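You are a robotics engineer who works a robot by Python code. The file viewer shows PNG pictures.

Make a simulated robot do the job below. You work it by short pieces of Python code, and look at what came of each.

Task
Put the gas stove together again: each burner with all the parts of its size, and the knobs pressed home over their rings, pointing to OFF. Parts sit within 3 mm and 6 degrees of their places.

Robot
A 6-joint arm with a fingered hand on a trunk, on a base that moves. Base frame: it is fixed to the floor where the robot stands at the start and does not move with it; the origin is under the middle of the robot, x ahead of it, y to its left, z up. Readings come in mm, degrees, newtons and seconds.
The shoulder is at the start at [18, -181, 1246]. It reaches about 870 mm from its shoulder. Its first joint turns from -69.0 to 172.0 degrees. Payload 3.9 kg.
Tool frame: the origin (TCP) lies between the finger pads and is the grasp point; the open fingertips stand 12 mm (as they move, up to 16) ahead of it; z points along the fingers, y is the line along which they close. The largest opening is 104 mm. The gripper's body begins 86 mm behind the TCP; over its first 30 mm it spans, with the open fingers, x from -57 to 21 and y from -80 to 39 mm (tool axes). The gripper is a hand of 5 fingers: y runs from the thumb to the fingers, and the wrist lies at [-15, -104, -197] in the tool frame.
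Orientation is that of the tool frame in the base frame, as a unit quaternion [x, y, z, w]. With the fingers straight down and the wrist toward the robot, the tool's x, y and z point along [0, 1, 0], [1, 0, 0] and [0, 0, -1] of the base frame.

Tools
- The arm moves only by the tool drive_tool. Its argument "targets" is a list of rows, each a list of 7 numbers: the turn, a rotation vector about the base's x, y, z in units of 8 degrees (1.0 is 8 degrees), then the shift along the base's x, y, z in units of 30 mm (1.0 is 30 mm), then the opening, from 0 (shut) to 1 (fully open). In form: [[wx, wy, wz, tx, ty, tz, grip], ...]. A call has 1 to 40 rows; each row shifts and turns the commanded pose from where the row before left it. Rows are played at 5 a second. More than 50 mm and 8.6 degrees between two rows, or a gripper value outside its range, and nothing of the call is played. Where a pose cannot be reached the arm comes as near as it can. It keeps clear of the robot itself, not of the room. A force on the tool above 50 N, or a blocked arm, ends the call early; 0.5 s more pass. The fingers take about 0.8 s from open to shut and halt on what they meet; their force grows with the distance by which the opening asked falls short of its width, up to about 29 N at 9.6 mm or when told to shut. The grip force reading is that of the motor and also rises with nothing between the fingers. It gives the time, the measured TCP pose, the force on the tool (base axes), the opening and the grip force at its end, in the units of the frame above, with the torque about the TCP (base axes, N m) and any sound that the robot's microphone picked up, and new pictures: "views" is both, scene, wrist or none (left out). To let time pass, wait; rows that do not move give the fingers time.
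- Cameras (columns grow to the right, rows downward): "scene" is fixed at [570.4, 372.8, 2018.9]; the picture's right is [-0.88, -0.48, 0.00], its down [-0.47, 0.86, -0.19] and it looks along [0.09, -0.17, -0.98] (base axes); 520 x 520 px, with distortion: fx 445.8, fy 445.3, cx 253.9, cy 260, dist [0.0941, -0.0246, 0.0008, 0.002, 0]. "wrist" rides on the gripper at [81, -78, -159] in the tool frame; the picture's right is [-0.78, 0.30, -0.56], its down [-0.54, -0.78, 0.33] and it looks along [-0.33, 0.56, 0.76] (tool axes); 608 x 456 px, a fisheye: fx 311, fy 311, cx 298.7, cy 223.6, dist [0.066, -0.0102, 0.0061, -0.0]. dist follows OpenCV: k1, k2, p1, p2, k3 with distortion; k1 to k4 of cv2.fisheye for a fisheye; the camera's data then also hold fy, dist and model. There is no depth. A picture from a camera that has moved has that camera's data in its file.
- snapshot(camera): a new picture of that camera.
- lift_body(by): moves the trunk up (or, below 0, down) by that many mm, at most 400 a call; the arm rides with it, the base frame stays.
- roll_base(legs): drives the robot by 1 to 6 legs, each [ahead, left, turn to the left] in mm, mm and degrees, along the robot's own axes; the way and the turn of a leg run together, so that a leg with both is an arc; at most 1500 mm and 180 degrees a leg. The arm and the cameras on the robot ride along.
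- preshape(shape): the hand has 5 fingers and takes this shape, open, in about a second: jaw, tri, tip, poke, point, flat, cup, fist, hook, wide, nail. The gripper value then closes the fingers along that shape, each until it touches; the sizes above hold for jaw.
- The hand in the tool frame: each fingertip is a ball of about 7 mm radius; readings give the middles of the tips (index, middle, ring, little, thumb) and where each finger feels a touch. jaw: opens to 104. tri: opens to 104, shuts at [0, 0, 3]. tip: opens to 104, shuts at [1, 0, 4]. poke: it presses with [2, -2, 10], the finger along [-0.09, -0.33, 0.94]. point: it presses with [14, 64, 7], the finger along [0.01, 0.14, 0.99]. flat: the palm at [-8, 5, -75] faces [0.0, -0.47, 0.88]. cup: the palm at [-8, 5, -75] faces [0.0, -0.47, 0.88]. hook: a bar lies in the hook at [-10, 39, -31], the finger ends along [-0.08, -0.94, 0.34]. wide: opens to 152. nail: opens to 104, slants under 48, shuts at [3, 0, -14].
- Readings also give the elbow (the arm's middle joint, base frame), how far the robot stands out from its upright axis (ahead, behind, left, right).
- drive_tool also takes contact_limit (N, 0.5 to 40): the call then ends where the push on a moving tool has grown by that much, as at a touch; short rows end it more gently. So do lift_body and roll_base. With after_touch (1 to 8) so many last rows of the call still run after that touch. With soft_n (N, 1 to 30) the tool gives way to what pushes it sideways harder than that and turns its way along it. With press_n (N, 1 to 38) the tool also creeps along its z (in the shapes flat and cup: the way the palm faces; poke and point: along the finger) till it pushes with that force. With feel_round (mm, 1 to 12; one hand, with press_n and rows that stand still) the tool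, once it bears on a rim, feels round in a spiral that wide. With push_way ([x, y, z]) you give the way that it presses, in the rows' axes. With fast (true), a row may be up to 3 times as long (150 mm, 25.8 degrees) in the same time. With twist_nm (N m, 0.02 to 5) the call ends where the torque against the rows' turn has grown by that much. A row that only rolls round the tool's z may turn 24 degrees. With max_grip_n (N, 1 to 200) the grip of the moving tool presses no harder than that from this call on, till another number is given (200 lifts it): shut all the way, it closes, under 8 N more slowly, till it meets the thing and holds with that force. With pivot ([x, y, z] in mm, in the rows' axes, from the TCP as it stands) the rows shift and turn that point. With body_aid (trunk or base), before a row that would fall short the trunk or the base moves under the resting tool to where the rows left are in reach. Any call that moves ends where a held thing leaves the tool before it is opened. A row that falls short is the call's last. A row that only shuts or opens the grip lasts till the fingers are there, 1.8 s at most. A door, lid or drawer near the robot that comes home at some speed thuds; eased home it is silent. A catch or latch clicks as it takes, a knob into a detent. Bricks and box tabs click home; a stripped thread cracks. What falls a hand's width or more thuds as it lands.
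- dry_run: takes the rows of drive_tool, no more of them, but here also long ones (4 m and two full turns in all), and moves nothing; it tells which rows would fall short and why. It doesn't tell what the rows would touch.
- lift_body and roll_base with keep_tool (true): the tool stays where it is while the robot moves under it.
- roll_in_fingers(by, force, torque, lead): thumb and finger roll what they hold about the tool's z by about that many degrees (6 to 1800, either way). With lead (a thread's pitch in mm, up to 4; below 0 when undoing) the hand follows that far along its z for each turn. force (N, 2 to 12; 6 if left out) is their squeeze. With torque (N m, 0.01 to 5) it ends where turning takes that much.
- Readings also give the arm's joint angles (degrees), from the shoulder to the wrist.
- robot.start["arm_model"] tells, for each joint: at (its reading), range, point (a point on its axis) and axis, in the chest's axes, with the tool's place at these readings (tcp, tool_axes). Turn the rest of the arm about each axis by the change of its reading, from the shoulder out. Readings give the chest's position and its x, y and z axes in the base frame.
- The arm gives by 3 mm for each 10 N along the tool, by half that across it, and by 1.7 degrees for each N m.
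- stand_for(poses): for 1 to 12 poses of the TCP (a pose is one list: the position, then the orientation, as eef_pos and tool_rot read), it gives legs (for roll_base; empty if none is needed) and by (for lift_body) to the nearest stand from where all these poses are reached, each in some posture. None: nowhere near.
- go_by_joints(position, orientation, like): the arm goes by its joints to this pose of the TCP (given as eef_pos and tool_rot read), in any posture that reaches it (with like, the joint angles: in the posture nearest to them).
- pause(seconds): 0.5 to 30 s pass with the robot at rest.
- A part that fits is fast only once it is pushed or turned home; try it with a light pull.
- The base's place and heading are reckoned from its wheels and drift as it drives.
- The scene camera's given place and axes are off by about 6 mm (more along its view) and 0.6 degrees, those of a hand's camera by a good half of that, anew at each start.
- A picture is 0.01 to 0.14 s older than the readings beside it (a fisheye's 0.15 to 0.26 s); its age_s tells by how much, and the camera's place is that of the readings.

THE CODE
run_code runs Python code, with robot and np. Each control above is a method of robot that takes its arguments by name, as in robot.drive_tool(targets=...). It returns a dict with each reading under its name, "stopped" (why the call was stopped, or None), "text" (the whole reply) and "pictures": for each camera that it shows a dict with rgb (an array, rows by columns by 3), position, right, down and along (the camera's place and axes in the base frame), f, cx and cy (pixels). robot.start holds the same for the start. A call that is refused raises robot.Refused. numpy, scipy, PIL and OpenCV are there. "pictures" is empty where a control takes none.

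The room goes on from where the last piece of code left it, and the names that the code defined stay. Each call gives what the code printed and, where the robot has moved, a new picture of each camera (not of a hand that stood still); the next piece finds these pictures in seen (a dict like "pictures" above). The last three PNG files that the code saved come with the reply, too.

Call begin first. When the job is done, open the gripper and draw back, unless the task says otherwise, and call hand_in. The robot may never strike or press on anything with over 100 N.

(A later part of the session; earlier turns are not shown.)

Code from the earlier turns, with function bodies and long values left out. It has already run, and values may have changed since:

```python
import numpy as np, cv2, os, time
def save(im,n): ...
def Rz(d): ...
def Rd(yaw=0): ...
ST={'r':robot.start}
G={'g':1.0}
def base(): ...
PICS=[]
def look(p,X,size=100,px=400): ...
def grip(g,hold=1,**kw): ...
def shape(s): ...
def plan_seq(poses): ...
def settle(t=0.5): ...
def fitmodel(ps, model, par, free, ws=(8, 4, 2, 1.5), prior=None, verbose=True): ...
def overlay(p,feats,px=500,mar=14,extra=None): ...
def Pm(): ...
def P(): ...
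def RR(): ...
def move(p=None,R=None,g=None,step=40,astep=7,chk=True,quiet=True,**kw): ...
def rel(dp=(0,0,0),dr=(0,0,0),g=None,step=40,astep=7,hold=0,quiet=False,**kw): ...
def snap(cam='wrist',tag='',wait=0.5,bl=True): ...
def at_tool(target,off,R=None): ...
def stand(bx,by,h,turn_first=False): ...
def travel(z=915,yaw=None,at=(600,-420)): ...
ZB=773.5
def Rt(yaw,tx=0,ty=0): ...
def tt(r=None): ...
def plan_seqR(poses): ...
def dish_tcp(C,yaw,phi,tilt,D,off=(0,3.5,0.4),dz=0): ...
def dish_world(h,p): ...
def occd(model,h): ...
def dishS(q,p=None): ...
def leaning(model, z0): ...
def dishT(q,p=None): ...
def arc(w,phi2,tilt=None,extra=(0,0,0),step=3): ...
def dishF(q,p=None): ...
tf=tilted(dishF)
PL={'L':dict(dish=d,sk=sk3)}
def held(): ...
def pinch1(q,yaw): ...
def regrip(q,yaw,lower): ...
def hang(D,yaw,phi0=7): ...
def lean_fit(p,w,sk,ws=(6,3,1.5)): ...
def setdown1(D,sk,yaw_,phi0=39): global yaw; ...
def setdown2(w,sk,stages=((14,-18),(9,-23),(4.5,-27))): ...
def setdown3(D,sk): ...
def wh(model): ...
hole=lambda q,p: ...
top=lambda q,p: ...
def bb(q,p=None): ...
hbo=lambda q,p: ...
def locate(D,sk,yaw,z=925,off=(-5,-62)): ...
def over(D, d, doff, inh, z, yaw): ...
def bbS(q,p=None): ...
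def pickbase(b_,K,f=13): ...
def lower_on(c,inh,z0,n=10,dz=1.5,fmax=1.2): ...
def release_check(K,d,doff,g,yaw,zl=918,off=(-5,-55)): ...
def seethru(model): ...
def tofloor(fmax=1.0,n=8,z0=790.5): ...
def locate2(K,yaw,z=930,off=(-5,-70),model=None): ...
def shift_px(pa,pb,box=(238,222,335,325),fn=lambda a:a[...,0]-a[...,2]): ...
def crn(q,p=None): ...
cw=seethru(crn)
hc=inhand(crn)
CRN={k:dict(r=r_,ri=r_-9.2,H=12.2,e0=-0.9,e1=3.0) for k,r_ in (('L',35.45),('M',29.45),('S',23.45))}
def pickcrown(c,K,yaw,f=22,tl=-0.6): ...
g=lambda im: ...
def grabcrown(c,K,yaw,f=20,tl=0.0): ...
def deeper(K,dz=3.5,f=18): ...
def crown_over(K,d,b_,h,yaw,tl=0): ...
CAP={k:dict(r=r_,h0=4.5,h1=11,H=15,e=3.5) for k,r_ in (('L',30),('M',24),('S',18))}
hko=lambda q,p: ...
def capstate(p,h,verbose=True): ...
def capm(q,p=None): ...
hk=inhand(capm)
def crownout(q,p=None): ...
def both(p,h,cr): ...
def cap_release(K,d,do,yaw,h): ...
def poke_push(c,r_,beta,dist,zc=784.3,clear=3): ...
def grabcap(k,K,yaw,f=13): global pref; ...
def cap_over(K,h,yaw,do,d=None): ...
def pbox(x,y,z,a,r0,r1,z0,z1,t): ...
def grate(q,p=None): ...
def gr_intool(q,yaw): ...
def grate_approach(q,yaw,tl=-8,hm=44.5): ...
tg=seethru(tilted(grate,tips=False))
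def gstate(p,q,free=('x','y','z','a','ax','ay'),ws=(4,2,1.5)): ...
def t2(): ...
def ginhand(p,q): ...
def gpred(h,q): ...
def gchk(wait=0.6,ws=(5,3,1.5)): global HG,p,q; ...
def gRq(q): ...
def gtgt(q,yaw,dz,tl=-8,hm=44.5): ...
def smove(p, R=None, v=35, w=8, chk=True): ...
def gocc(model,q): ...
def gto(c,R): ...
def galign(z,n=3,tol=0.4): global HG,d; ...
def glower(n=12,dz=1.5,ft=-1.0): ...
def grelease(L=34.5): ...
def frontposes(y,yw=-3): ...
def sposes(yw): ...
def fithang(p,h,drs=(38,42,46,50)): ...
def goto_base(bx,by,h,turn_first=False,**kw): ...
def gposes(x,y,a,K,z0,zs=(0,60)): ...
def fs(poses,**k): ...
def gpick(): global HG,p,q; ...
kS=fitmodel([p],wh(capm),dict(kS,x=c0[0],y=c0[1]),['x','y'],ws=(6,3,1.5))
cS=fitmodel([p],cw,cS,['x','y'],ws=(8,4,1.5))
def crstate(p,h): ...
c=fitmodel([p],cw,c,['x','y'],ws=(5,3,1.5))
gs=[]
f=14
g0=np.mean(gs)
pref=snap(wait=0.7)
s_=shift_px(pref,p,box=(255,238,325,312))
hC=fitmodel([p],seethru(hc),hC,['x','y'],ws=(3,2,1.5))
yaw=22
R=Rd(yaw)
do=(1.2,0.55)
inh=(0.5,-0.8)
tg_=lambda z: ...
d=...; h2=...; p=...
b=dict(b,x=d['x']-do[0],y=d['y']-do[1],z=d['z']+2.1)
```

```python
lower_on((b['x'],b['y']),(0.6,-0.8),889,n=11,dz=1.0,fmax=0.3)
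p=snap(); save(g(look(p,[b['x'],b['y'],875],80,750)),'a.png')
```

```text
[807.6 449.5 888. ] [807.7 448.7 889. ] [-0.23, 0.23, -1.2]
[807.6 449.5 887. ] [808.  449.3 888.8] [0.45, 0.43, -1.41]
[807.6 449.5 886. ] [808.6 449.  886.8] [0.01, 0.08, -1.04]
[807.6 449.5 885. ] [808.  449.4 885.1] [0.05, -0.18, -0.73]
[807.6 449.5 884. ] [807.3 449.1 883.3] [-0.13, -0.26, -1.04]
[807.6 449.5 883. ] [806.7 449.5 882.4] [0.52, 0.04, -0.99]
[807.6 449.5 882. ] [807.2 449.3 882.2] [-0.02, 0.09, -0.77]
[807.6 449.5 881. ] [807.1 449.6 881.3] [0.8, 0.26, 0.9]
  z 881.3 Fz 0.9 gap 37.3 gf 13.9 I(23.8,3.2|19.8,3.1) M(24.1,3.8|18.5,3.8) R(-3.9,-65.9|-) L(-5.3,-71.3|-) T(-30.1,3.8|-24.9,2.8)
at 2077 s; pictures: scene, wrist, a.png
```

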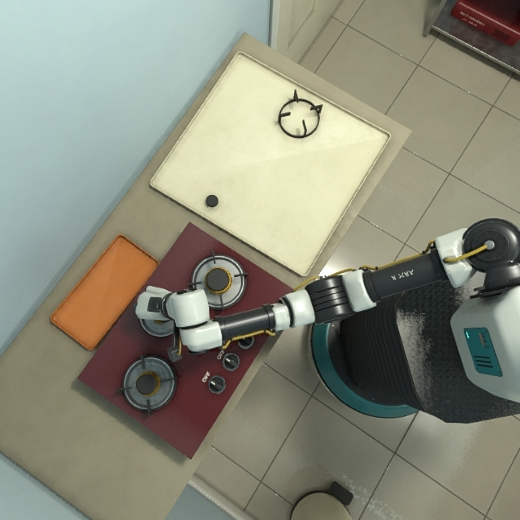

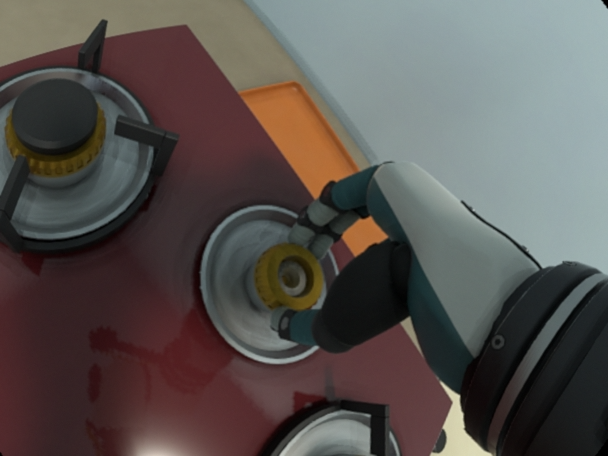

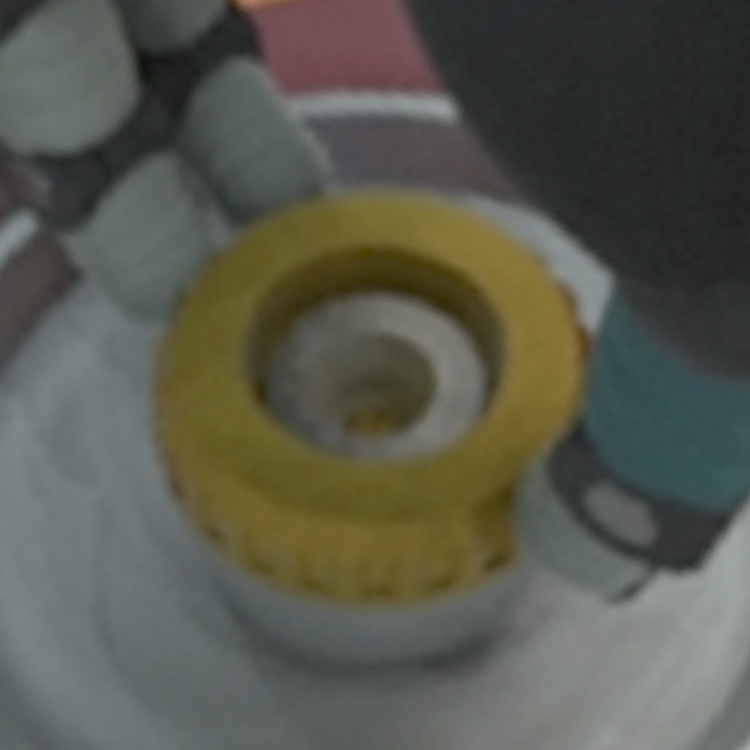

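```python
g1=G['g']; grip(g1+8/104,hold=2); grip(60/104,hold=2); tt()
rel([0,0,10],step=4,quiet=True); rel([0,0,25],step=10,quiet=True)
C=np.array([b['x'],b['y'],0]); move(C+[0,0,932]+Rz(yaw)@[-5,-45,0],step=15); p=snap()
d=fitmodel([p],tf,d,['x','y','z'],ws=(4,2,1.5))
cr=fitmodel([p],lambda q,p:wh(crn)(q,p)[:2],dict(CRN['S'],x=d['x']-do[0],y=d['y']-do[1],z=d['z']+20.9),['x','y'],ws=(3,2,1.5))
b=fitmodel([p],lambda q,p:bbS(q)[:1],dict(b,x=d['x']-do[0],y=d['y']-do[1],z=d['z']+2.1),['x','y'],ws=(2,1.5))
PL['S'].update(dish=d,crown=cr)
save(np.hstack([overlay(p,tf(d,p)+crn(cr)[:2],px=750,mar=15),g(look(p,C+[0,0,875],90,750))]),'a.png')
```

```text
t 2078.1 p [807.7, 448.6, 881.9] e [ 0.3  0.2 22. ] F [-0.2, 0.1, 0.5] gap 41.9 gf 0.1  {'mean force': [0.34, -0.39, 1.33], 'touch': [[8.0, 19.3, 3.7], None, None, None, [1.1, -26.2, 4.1]]}
t 2079.3 p [808.1, 448.3, 881.9] e [ 0.3  0.  22. ] F [-0.6, 0.0, -0.6] gap 61.9 gf 0.1  {'mean force': [0.28, 0.08, 0.02]}
  z 881.9 Fz 0.02 gap 61.9 gf 0.1 I(38.5,3.8|-) M(37.1,3.2|-) R(-6.6,-56.8|-) L(-8.0,-62.2|-) T(-38.1,3.3|-) 
{'x': 806.69, 'y': 449.96, 'z': 848.6, 'frac': 1.0, 'rms': 0.11}
{'x': 805.11, 'y': 449.55, 'frac': 0.67, 'rms': 0.5}
{'x': 805.52, 'y': 449.59, 'frac': 1.0, 'rms': 0.31}
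at 2083 s; pictures: scene, wrist, a.png
```

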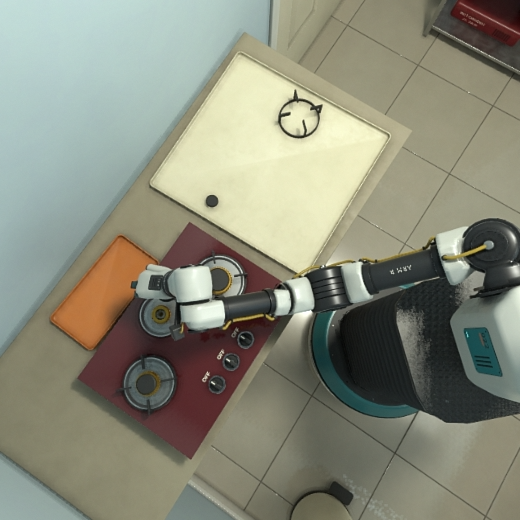

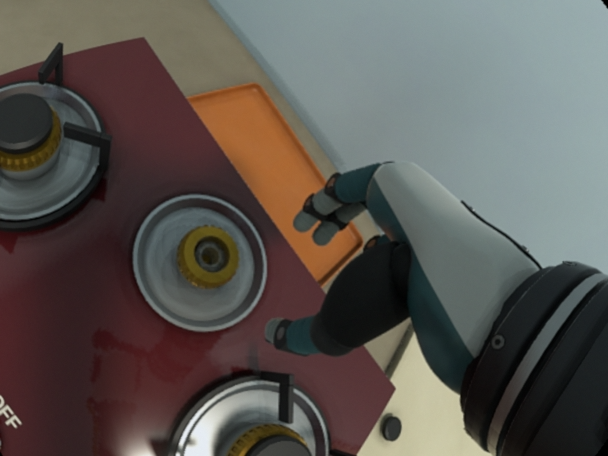

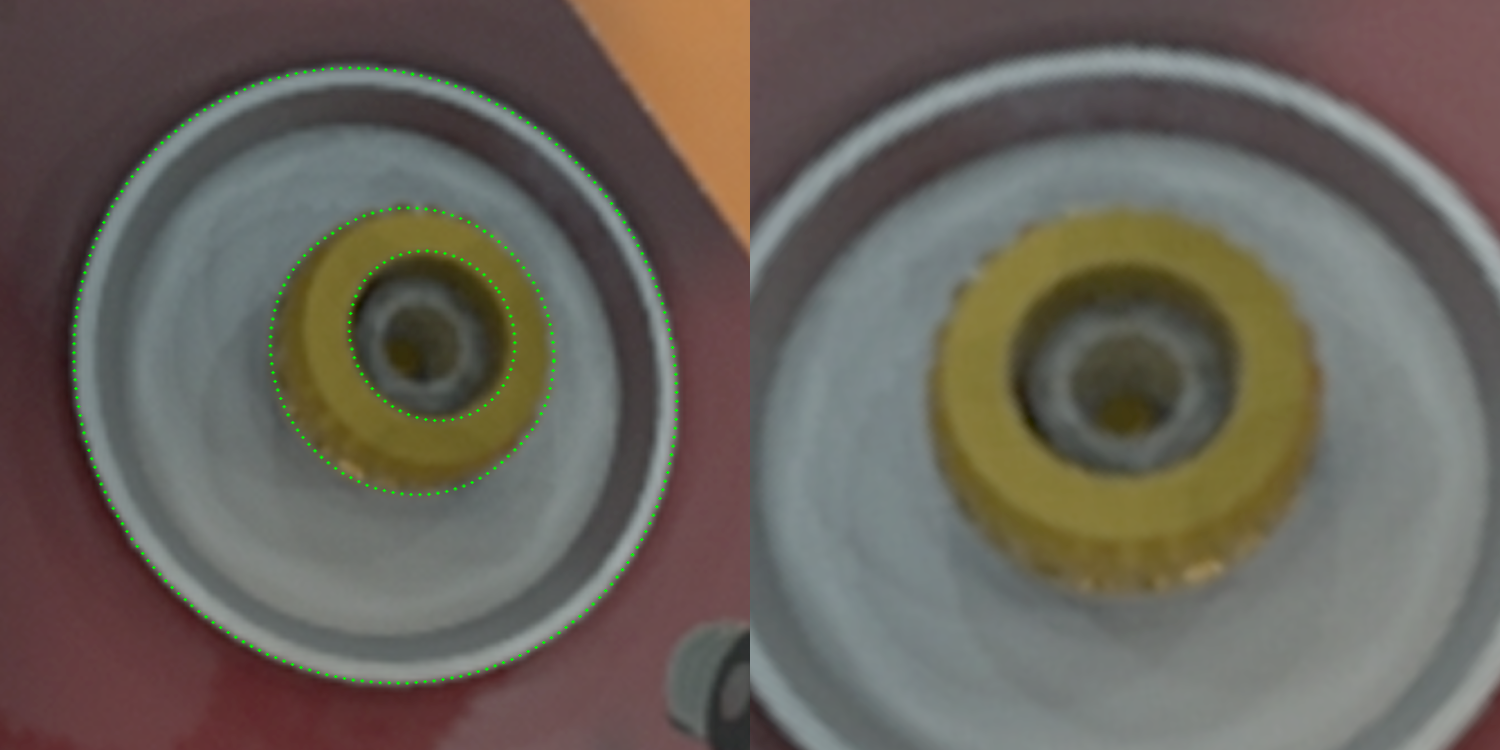

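```python
do=(1.4,0.4)
move([860,330,935],18,step=25); move([875,130,920],3,step=25,astep=6,g=0.45,max_grip_n=12); move([kS['x']-5,kS['y']-22,850],0,step=20); p=snap()
kS=fitmodel([p],wh(capm),kS,['x','y'],ws=(8,4,1.5)); yaw=0
print(plan_seq([([kS['x'],kS['y'],786],0),([875,110,860],3),([865,190,920],10),([840,410,920],20)]))
hK=grabcap(kS,'S',yaw)
```

```text
{'x': 874.23, 'y': 103.77, 'frac': 0.95, 'rms': 0.26}
[np.float64(874.2335692070103), np.float64(103.77318807857989), 786] 0 True (42, 105, 67) [ 26.  31.   0.  74.   7. -68.  37.]
[875, 110, 860] 3 True (37, 103, 73) [ 29.  35.   0.  82.  12. -78.  33.]
[865, 190, 920] 10 True (28, 106, 87) [ 41.  25.   0.  83.   7. -87.  24.]
[840, 410, 920] 20 True (24, 81, 45) [ 62.   1.   0.  50. -13. -73.  22.]
True
{'x': 874.87, 'y': 103.09, 'frac': 0.63, 'rms': 0.47}
  z 787.4 Fz 2.05 gap 45.7 gf 0.0 I(29.6,3.8|30.4,12.2) M(30.0,4.5|28.8,11.8) R(-7.3,-54.9|-) L(-8.4,-61.0|-) T(-30.4,3.4|-) 
t 2097.6 p [873.6, 101.9, 787.4] e [-0.1 -0.1 -0.2] F [0.5, 0.1, 2.0] gap 30.7 gf 6.0  {'mean force': [0.38, 0.16, 2.72], 'touch': [[9.2, 18.2, 6.0], [-5.9, 16.4, 3.2], None, None, [1.7, -19.4, 4.1]]}
t 2099.7 p [875.7, 101.6, 785.6] e [-0.1 -0.1 -0.3] F [-0.8, 0.4, 2.6] gap 27.5 gf 13.5  {'mean force': [0.34, -0.17, 2.0], 'touch': [[8.9, 17.1, 4.4], [-7.0, 15.2, 4.3], None, None, [0.6, -19.0, 3.7]]}
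  z 785.8 Fz 2.7 gap 27.4 gf 11.9 I(21.2,4.1|18.4,6.6) M(19.4,4.3|16.2,3.3) R(-3.8,-64.8|-) L(-5.4,-70.8|-) T(-22.6,3.1|-18.0,3.1) 
{'x': 0.65, 'y': 1.39, 'frac': 0.32, 'rms': 0.35}
  z 790.9 Fz -0.62 gap 27.9 gf 9.0 I(21.2,4.1|15.9,3.9) M(19.4,4.3|15.0,4.6) R(-3.8,-64.8|-) L(-5.4,-70.8|-) T(-22.6,3.1|-17.3,2.4) 
   in hand {'x': 1.88, 'y': 0.04, 'z': 9.85, 'frac': 0.31} (array([ 0., -0.], dtype=float32), 1.0)
  z 790.4 Fz -0.62 gap 27.6 gf 9.1 I(20.5,3.5|16.7,4.7) M(19.4,4.3|16.9,4.1) R(-3.8,-64.8|-) L(-5.4,-70.8|-) T(-22.6,3.1|-17.5,2.8) 
   in hand {'x': 0.89, 'y': 1.3, 'z': 12.28, 'frac': 0.33} (array([-0.13,  0.08], dtype=float32), 0.988)
at 2104 s; pictures: scene, wrist, a.png
```

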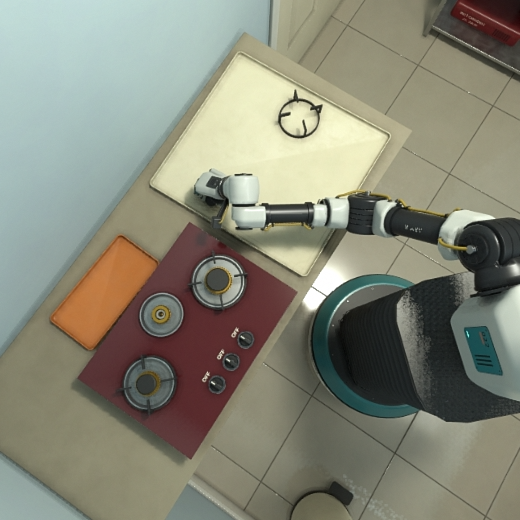

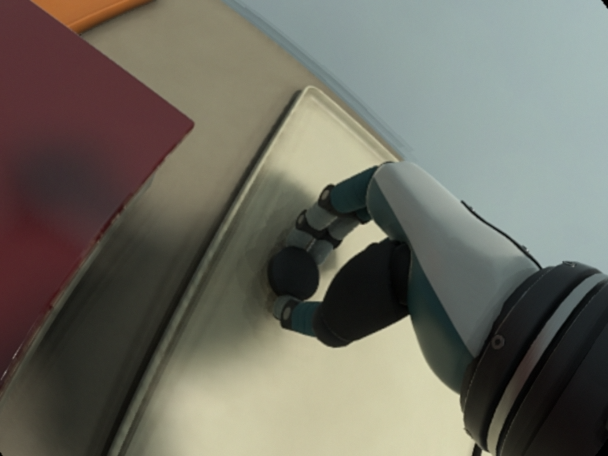

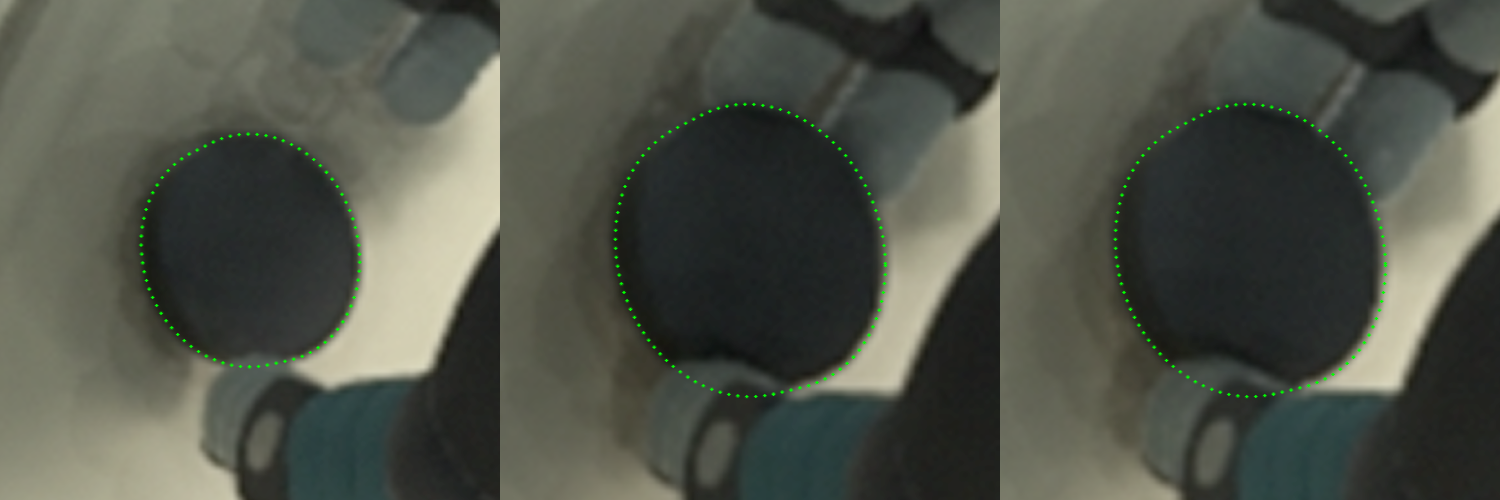

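```python
smove([875,108,850],Rd(3),v=40); tt(); assert held()
smove([865,190,920],Rd(10),v=50); tt(); assert held()
smove([840,410,920],Rd(20),v=65); p=snap(wait=0.5); tt(); assert held(); capstate(p,hK)
d=fitmodel([p],tf,PL['S']['dish'],['x','y','z'],ws=(5,3,1.5))
h2=fitmodel([p],hko,dict(hK,z=12,r=17.6),['x','y'],ws=(3,2,1.5))
yaw=22; R=Rd(yaw); inh=(0.8,1.0)
smove(tg_(900),R,v=30)
for k in range(3):
    smove(tg_(887),R,v=15); p=snap(); tt()
    d=fitmodel([p],tf,d,['x','y','z'],ws=(3,1.5))
    h2=fitmodel([p],hko,h2,['x','y'],ws=(3,2,1.5))
    e_=np.array([d['x']-do[0],d['y']-do[1],0])-(P()+RR()@[inh[0],inh[1],12]); print('off',e_[:2].round(2))
    if np.hypot(*e_[:2])<0.5: break
cr=dict(cr,x=d['x']-do[0],y=d['y']-do[1],z=d['z']+20.9)
save(np.hstack([overlay(p,hk(dict(h2,x=inh[0],y=inh[1]),p)+crownout(cr),px=750,mar=15),g(look(p,[cr['x'],cr['y'],885],80,750))]),'a.png')
```

```text
z 850.6 Fz -0.7 gap 27.6 gf 8.7 I(20.5,3.5|16.7,3.7) M(19.4,4.3|15.6,4.3) R(-3.8,-64.8|-) L(-5.4,-70.8|-) T(-22.6,3.1|-17.8,2.6) 
  z 919.4 Fz -0.2 gap 27.6 gf 9.0 I(20.5,3.5|16.3,3.9) M(19.4,4.3|16.0,3.4) R(-3.8,-64.8|-) L(-5.4,-70.8|-) T(-22.6,3.1|-17.3,3.3) 
  z 920.5 Fz -0.7 gap 27.6 gf 8.3 I(20.5,3.5|17.2,3.8) M(19.4,4.3|15.7,3.7) R(-3.8,-64.8|-) L(-5.4,-70.8|-) T(-22.6,3.1|-17.6,3.0) 
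   in hand {'x': 0.65, 'y': 1.42, 'z': 12.34, 'frac': 0.35} (array([0.55, 0.11], dtype=float32), 0.792)
{'x': 807.01, 'y': 449.4, 'z': 848.55, 'frac': 1.0, 'rms': 0.1}
{'x': 1.17, 'y': 1.1, 'frac': 0.29, 'rms': 0.42}
  z 899.0 Fz -0.46 gap 28.6 gf 10.0 I(20.6,5.2|16.4,4.6) M(20.0,3.3|16.5,3.1) R(-3.8,-64.8|-) L(-5.4,-70.8|-) T(-23.1,3.8|-18.1,2.6) 
{'x': 807.77, 'y': 450.33, 'z': 849.1, 'frac': 0.67, 'rms': 0.16}
{'x': 1.72, 'y': 1.03, 'frac': 0.18, 'rms': 0.56}
off [0.99 1.25]
  z 900.1 Fz -0.68 gap 28.7 gf 11.1 I(20.6,5.2|17.3,3.6) M(20.0,3.3|15.8,4.5) R(-3.8,-64.8|-) L(-5.4,-70.8|-) T(-22.6,1.5|-18.4,2.7) 
{'x': 807.46, 'y': 450.45, 'z': 849.37, 'frac': 0.67, 'rms': 0.18}
{'x': 1.99, 'y': 1.41, 'frac': 0.22, 'rms': 0.35}
off [-0.06 -0.  ]
at 2118 s; pictures: scene, wrist, a.png
```

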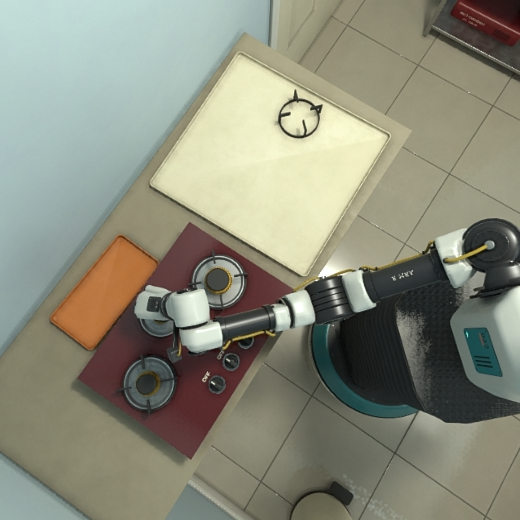

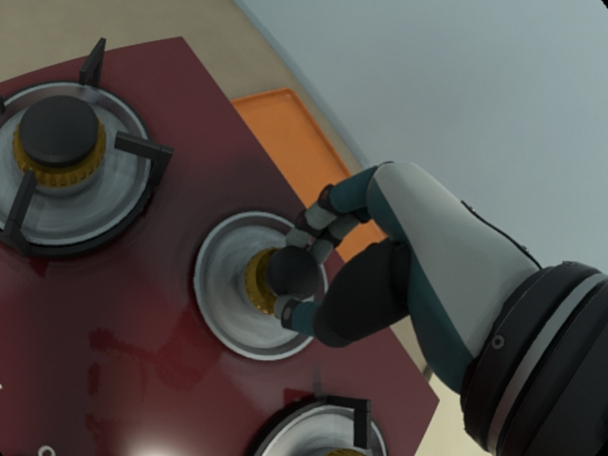

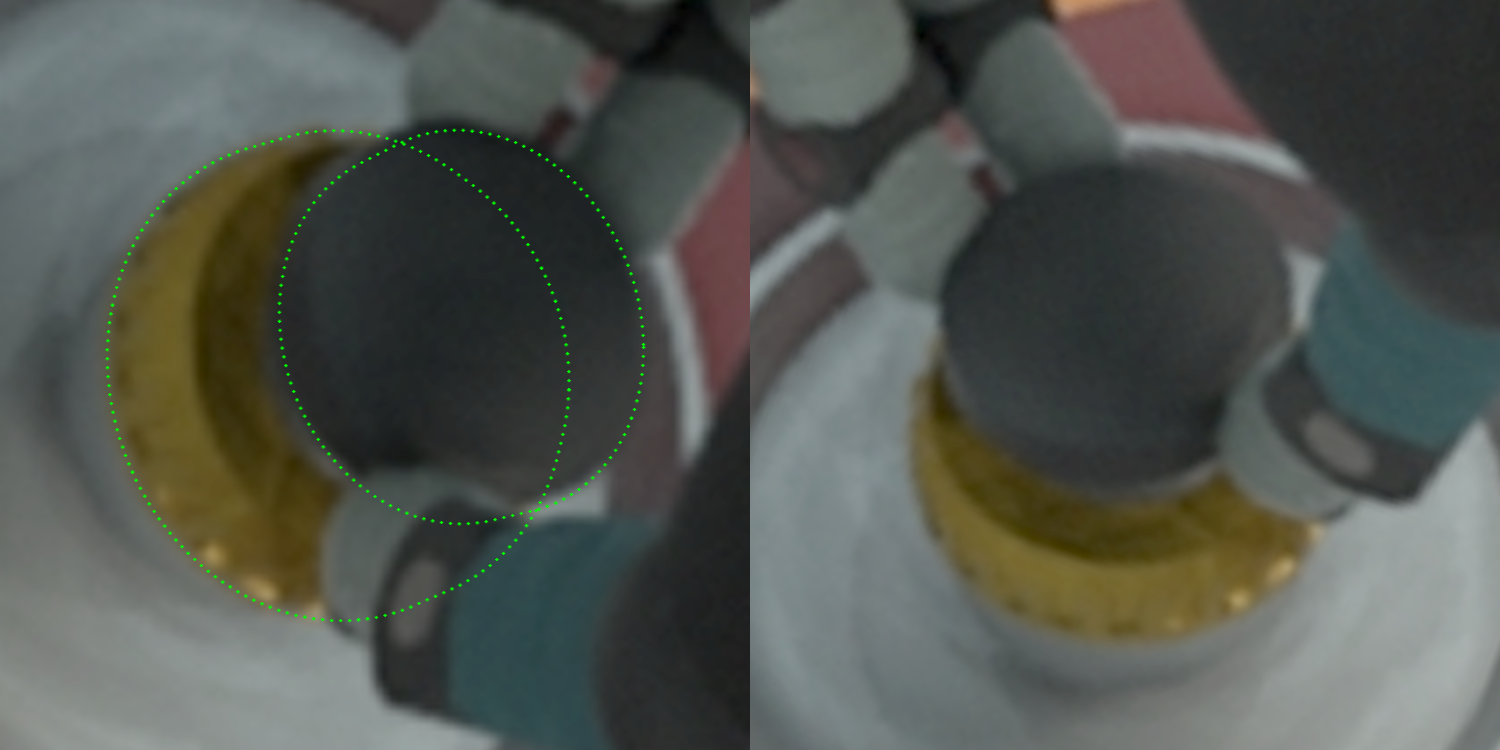

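```python
inh=(1.4,1.2)
lower_on((cr['x'],cr['y']),inh,897,n=8,dz=1,fmax=0.8)
p=snap(); a=g(look(p,[cr['x'],cr['y'],885],80,750)); save(a,'b.png')
d=cap_release('S',d,do,yaw,hK)
```

```text
[805.5 448.3 896. ] [805.2 447.1 895.4] [-0.4, 0.0, -0.36]
[805.5 448.3 895. ] [805.  448.3 895.3] [-0.16, 0.3, -0.39]
[805.5 448.3 894. ] [806.2 446.6 893.9] [-0.04, 0.01, -0.72]
[805.5 448.3 893. ] [805.8 448.5 893.7] [0.17, 0.22, 0.03]
[805.5 448.3 892. ] [807.  449.8 893.1] [0.31, -0.58, 1.46]
  z 893.1 Fz 1.46 gap 27.4 gf 10.4 I(21.4,4.8|16.4,3.4) M(19.1,2.8|15.7,6.2) R(-3.8,-64.8|-) L(-5.4,-70.8|-) T(-23.3,2.8|-18.7,3.6) 
t 2125.0 p [805.8, 448.3, 892.7] e [-0.1 -0.2 22.3] F [0.1, -0.5, 2.6] gap 27.4 gf 2.2  {'mean force': [0.24, 0.48, 2.66], 'touch': [[8.0, 16.0, 4.4], [-5.9, 16.1, 8.2], None, None, [1.2, -19.2, 3.0]]}
t 2126.0 p [805.6, 448.5, 892.3] e [ 0.   0.  22.3] F [0.5, 0.0, 1.7] gap 30.8 gf 0.1  {'mean force': [0.15, -0.78, 1.78], 'touch': [None, [-7.1, 17.5, 10.4], None, None, [1.1, -18.9, 4.5]]}
t 2126.9 p [805.7, 448.9, 892.5] e [ 0.   0.  22.3] F [-0.7, 0.2, 0.3] gap 31.8 gf 0.0  {'mean force': [-0.36, -0.26, 0.48]}
  z 892.5 Fz 0.48 gap 31.8 gf 0.0 I(23.9,4.2|-) M(23.6,3.8|-) R(-7.3,-60.7|-) L(-6.8,-66.4|-) T(-26.3,2.7|-) 
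t 2127.7 p [805.9, 448.9, 892.6] e [ 0.   0.  22.3] F [-0.4, 1.1, 0.6] gap 43.3 gf 0.1  {'mean force': [-0.07, 0.23, -0.2]}
{'x': 807.11, 'y': 449.91, 'z': 849.13, 'frac': 1.0, 'rms': 0.11}
{'x': 805.46, 'y': 450.8, 'frac': 0.81, 'rms': 0.3}
{'x': 805.96, 'y': 449.9, 'frac': 0.67, 'rms': 0.42}
at 2131 s; pictures: scene, wrist, b.png, a.png
```

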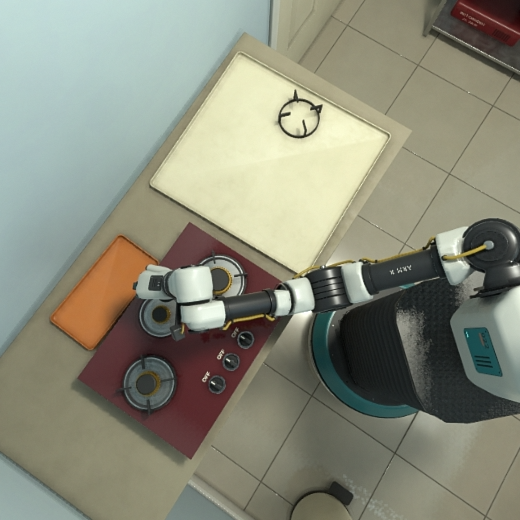

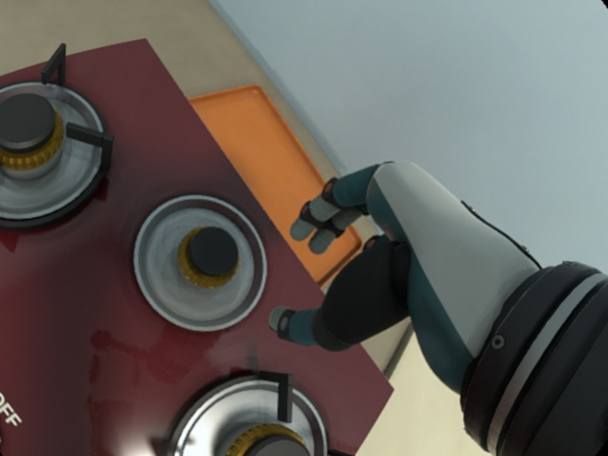

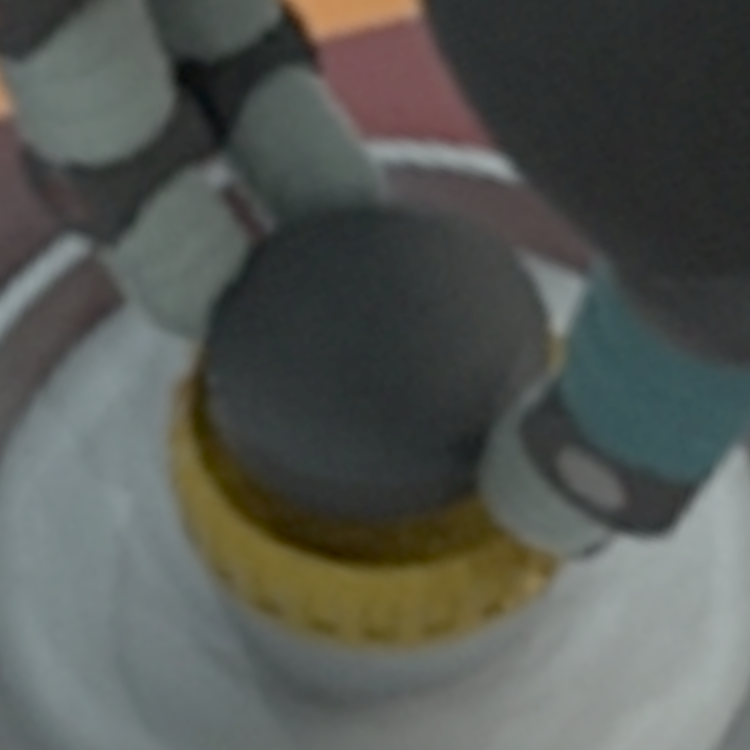

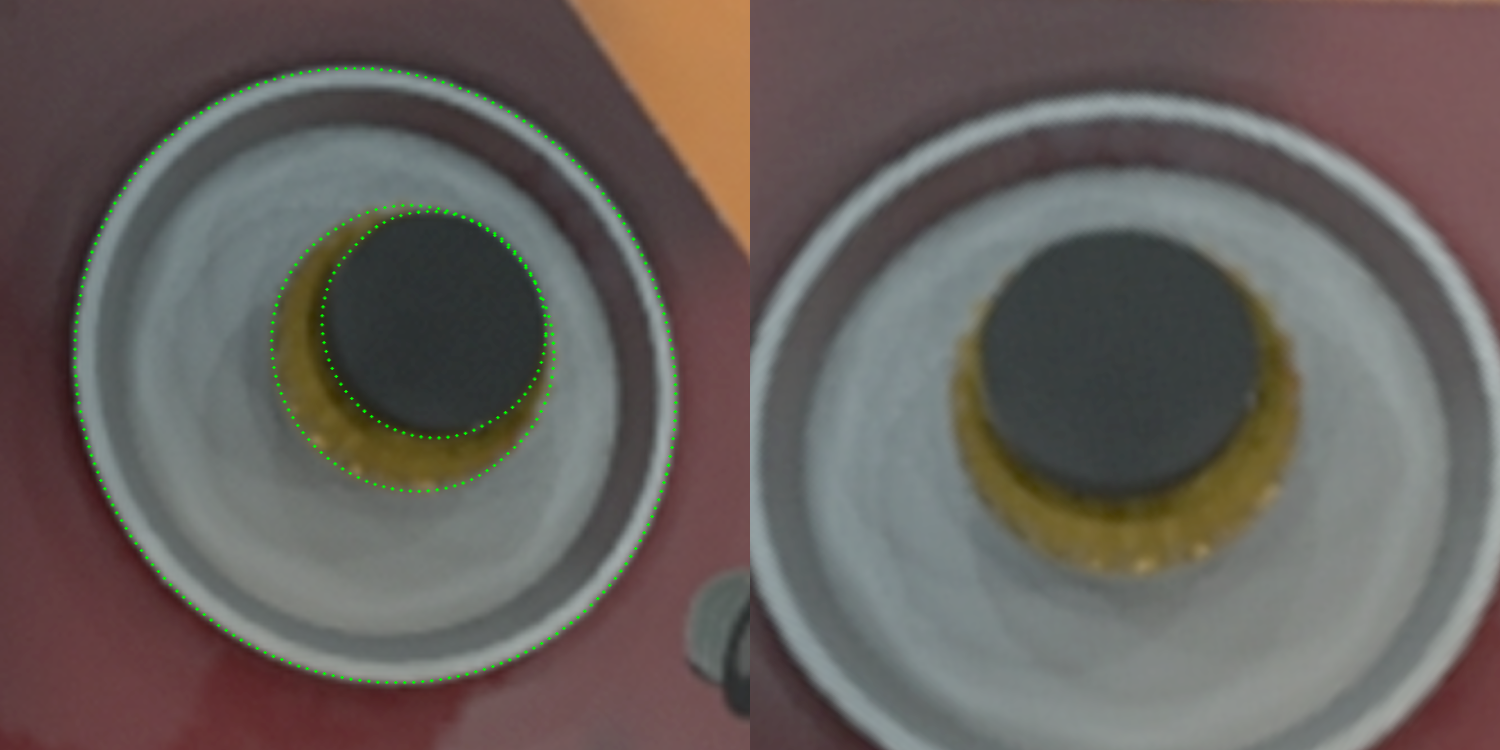

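```python
pa=PICS[-1]
V=[(np.array([790,405,932.]),Rt(20,-33)),(np.array([850,440,915.]),Rt(55,-22))]
ok=plan_seqR([V[0],(np.array([835,420,935.]),Rt(40,-25)),V[1]])
grip(0.1,hold=1); views=[pa]
move(*V[0],step=15,astep=5); views.append(snap())
if ok:
    move([835,420,935],Rt(40,-25),step=15,astep=5); move(*V[1],step=15,astep=5); views.append(snap())
ims=[]
for p in views:
    dd=fitmodel([p],tf,d,['x','y','z'],ws=(4,2,1.5))
    k=fitmodel([p],wh(capm),dict(CAP['S'],r=17.7,x=dd['x']-1.4,y=dd['y'],z=dd['z']+28.6),['x','y'],ws=(3,2,1.5))
    print('  cap-dish',round(k['x']-dd['x'],2),round(k['y']-dd['y'],2))
    ims.append(g(look(p,[dd['x']-1.4,dd['y']-0.4,dd['z']+30],80,600)))
save(np.hstack(ims),'a.png')
```

```text
[790. 405. 932.] True (16, 97, 39) [ 33.  -7.   0.  84. -36. -49.  29.]
[835. 420. 935.] True (18, 105, 22) [ 43.   4.   0.  78.   2. -55.   1.]
[850. 440. 915.] True (29, 100, 31) [ 51.   8.   0.  65.  24. -55. -19.]
t 2132.4 p [818.2, 406.4, 934.6] e [ 0.   0.  22.3] F [0.3, 0.1, 0.1] gap 10.5 gf 0.0  {'mean force': [-0.23, -0.11, 0.09]}
{'x': 807.11, 'y': 449.91, 'z': 849.13, 'frac': 1.0, 'rms': 0.11}
{'x': 805.69, 'y': 450.63, 'frac': 0.61, 'rms': 0.5}
  cap-dish -1.43 0.73
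{'x': 806.49, 'y': 449.55, 'z': 849.22, 'frac': 0.88, 'rms': 0.14}
{'x': 804.27, 'y': 450.6, 'frac': 0.65, 'rms': 0.42}
  cap-dish -2.23 1.05
{'x': 806.77, 'y': 450.06, 'z': 849.27, 'frac': 1.0, 'rms': 0.12}
{'x': 804.8, 'y': 450.99, 'frac': 0.59, 'rms': 0.56}
  cap-dish -1.97 0.93
at 2138 s; pictures: scene, wrist, a.png
```

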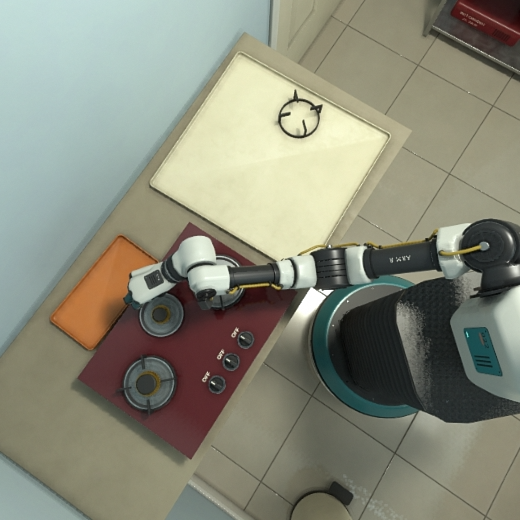

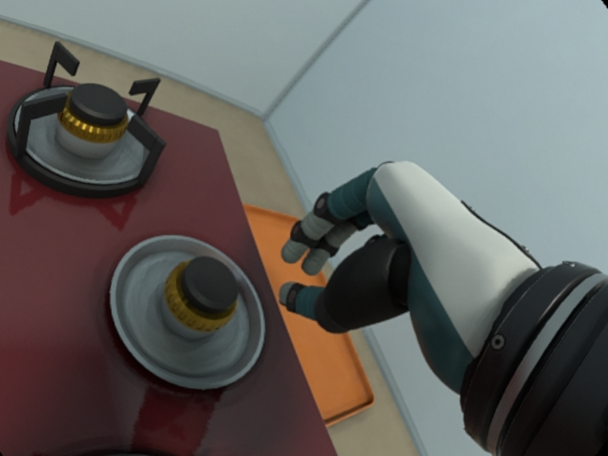

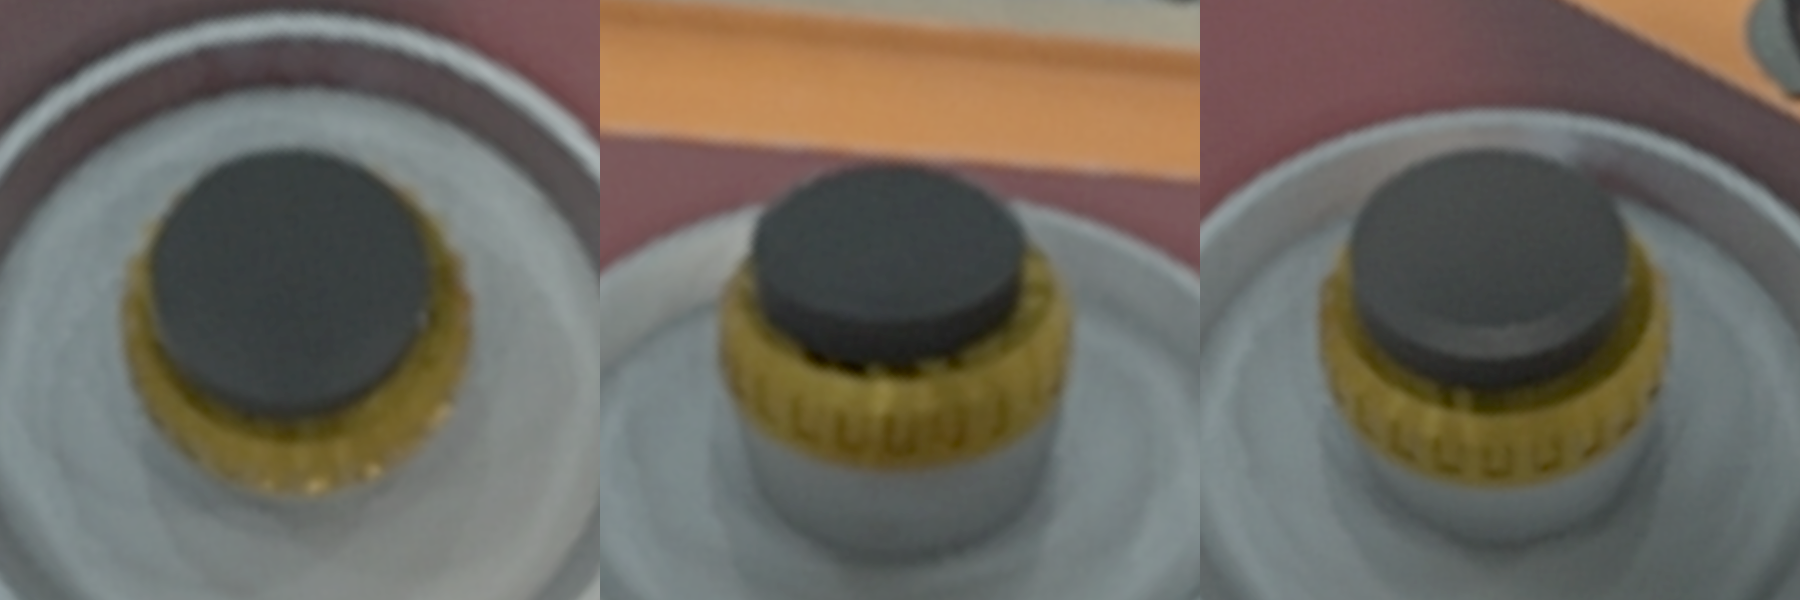

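```python
move([840,400,950],Rd(35),step=15,astep=6)
for sd in (0,1): print(fs(gposes(780,-253,-46,'S',ZB,(0,40))+gposes(807,449,41,'S',849),ds=(52,100),n=400,seed=sd))
for sd in (0,): print(fs(gposes(780,-253,-46,'S',ZB,(0,40))+gposes(807,449,-49,'S',849),ds=(52,100),n=400,seed=sd))
print(fs(gposes(780,-253,-46,'S',ZB,(0,30))+gposes(850,50,0,'S',ZB,(0,30)),ds=(52,),n=200))
print(fs(gposes(850,50,0,'S',ZB,(0,100))+gposes(850,250,20,'S',905,(0,))+gposes(807,449,41,'S',849,(0,60)),ds=(52,),n=250))
```

```text
(array([ 11., 250.,  24., 100.]), 66)
(array([ 27., 227.,  26.,  52.]), 69)
(array([ 120., -183.,   37.,  100.]), 0)
(array([ 91., 184.,  17.,  52.]), 100)
(array([ 28., 288.,  27.,  52.]), 92)
at 2140 s; pictures: scene, wrist
```

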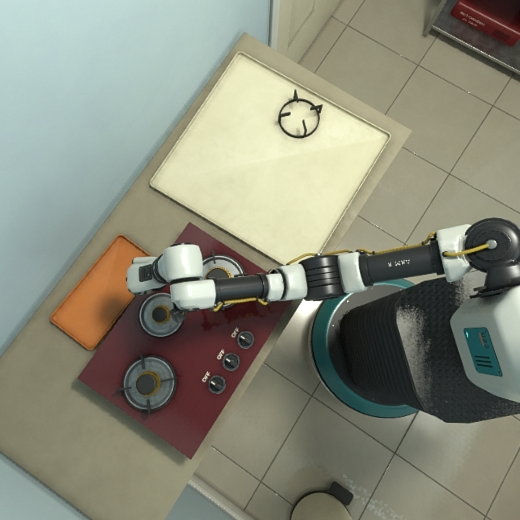

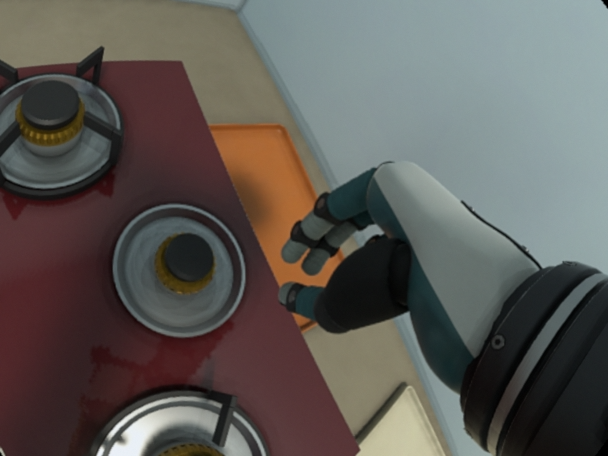

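```python
travel(955,at=(620,-390)); shape('tip'); grip(0.42,hold=1,max_grip_n=12); stand(30,227,26); print(P(),base())
p=snap(); dS=fitmodel([p],tf,PL['S']['dish'],['x','y'],ws=(14,8,4,1.5))
gs_=dict(gS,ax=0,ay=0); hgc=np.array([0,41.5,56])
gt=lambda c,R:(at_tool(c,hgc,R),R)
print(plan_seqR([(np.array([760,-60,930.]),Rt(-15,-8)),gtgt(gs_,-46,70),gtgt(gs_,-46,0),gt([800,-120,788],Rt(-25,-9)),gt([830,50,790],Rt(0,-9)),gt([835,95,870],Rt(5,-9)),gt([840,150,917],Rt(10,-9)),gt([840,330,917],Rt(28,-9)),gt([806,450,917],Rt(41,-9)),gt([806,450,848],Rt(41,-9))]))
```

```text
t 2142.5 p [846.0, 259.8, 955.0] e [-0.1 -0.2 36.9] F [-0.1, -0.1, -0.4] gap 92.5 gf 0.1  
t 2144.4 p [845.9, 259.9, 954.9] e [-0.  -0.3 37. ] F [0.6, 0.4, -0.4] gap 42.7 gf 0.1  {'mean force': [-0.07, 0.07, -0.04]}
base [ 28.7 226.3  26.2] dt 2.4 t 2146.8 p [758.6, 148.4, 953.9] e [ 0.1  0.1 21.2] F [-0.1, -0.2, 1.0] gap 43.1 gf 0.1  
[758.7 148.4 953.8] [ 28.7 226.3  26.2]
{'x': 805.67, 'y': 447.84, 'frac': 0.89, 'rms': 0.25}
[760. -60. 930.] True (27, 84, 106) [ 27.  46.   0.  88.  18. -75.  37.]
[ 747. -218.  891.] True (40, 67, 122) [ 25.  52.   0.  69.  10. -72.  59.]
[ 747. -218.  821.] True (47, 71, 118) [ 25.  46.   0.  59.   5. -63.  60.]
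[755. -99. 837.] True (51, 77, 123) [ 21.  42.   0.  77.   8. -64.  48.]
[780.  50. 839.] True (51, 100, 118) [ 31.  29.   0.  77.  11. -62.  22.]
[785.  91. 919.] True (41, 118, 92) [ 39.  27.   0.  83.  12. -74.  16.]
[791. 141. 966.] True (36, 119, 98) [ 47.  21.   0.  81.  10. -79.  10.]
[796. 307. 966.] True (28, 105, 72) [ 58.   5.   0.  65.   7. -74.  -4.]
[768. 417. 966.] True (19, 87, 93) [ 64.  -4.   0.  55.   7. -70. -12.]
[768. 417. 897.] True (19, 79, 95) [ 59.  -4.   0.  51.   8. -61. -14.]
True
at 2148 s; pictures: scene, wrist
```

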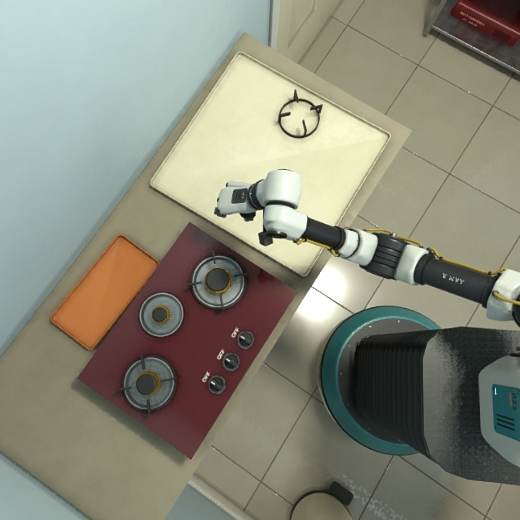

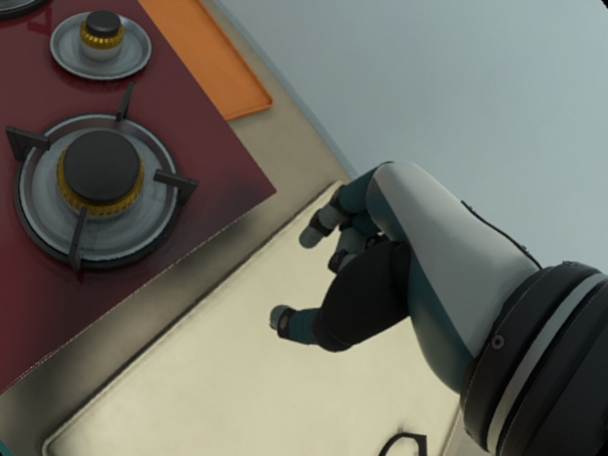

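```python
yaw=-46
move([760,-60,930],Rt(-15,-8),step=25,astep=6); move(*gtgt(gs_,yaw,70),step=20,astep=6); p=snap()
q=gstate(p,gs_,free=('x','y','a'),ws=(10,6,4,2,1.5))
move(*gtgt(q,yaw,22),step=10,astep=4); p=snap(); q=gstate(p,q,free=('x','y','a','z'),ws=(4,2,1.5))
q_=fitmodel([p],tg,q,['x','y','a','z','b0','p1','H'],ws=(2,1.5))
save(overlay(p,tg(q,p),px=900,mar=25),'a.png')
```

```text
{'x': 781.79, 'y': -249.33, 'z': 773.5, 'a': 44.14, 'ax': 0.0, 'ay': 0.0, 'frac': 0.55} inner [ 3.9  6.9 66.3] outer [  3.7 -27.2  61.5] ctr [  4.1  29.7 123.4]
   {'x': 781.39, 'y': -248.14, 'z': 773.68, 'a': 43.95, 'ax': 0.0, 'ay': 0.0, 'frac': 0.44} inner [ 0.9 14.2 19.2] outer [  1.1 -20.   14.4] ctr [ 0.9 37.  76.2]
{'x': 781.35, 'y': -248.03, 'a': 43.96, 'z': 774.13, 'b0': 30.68, 'p1': 64.95, 'H': 52.83, 'frac': 0.46, 'rms': 0.3}
at 2156 s; pictures: scene, wrist, a.png
```

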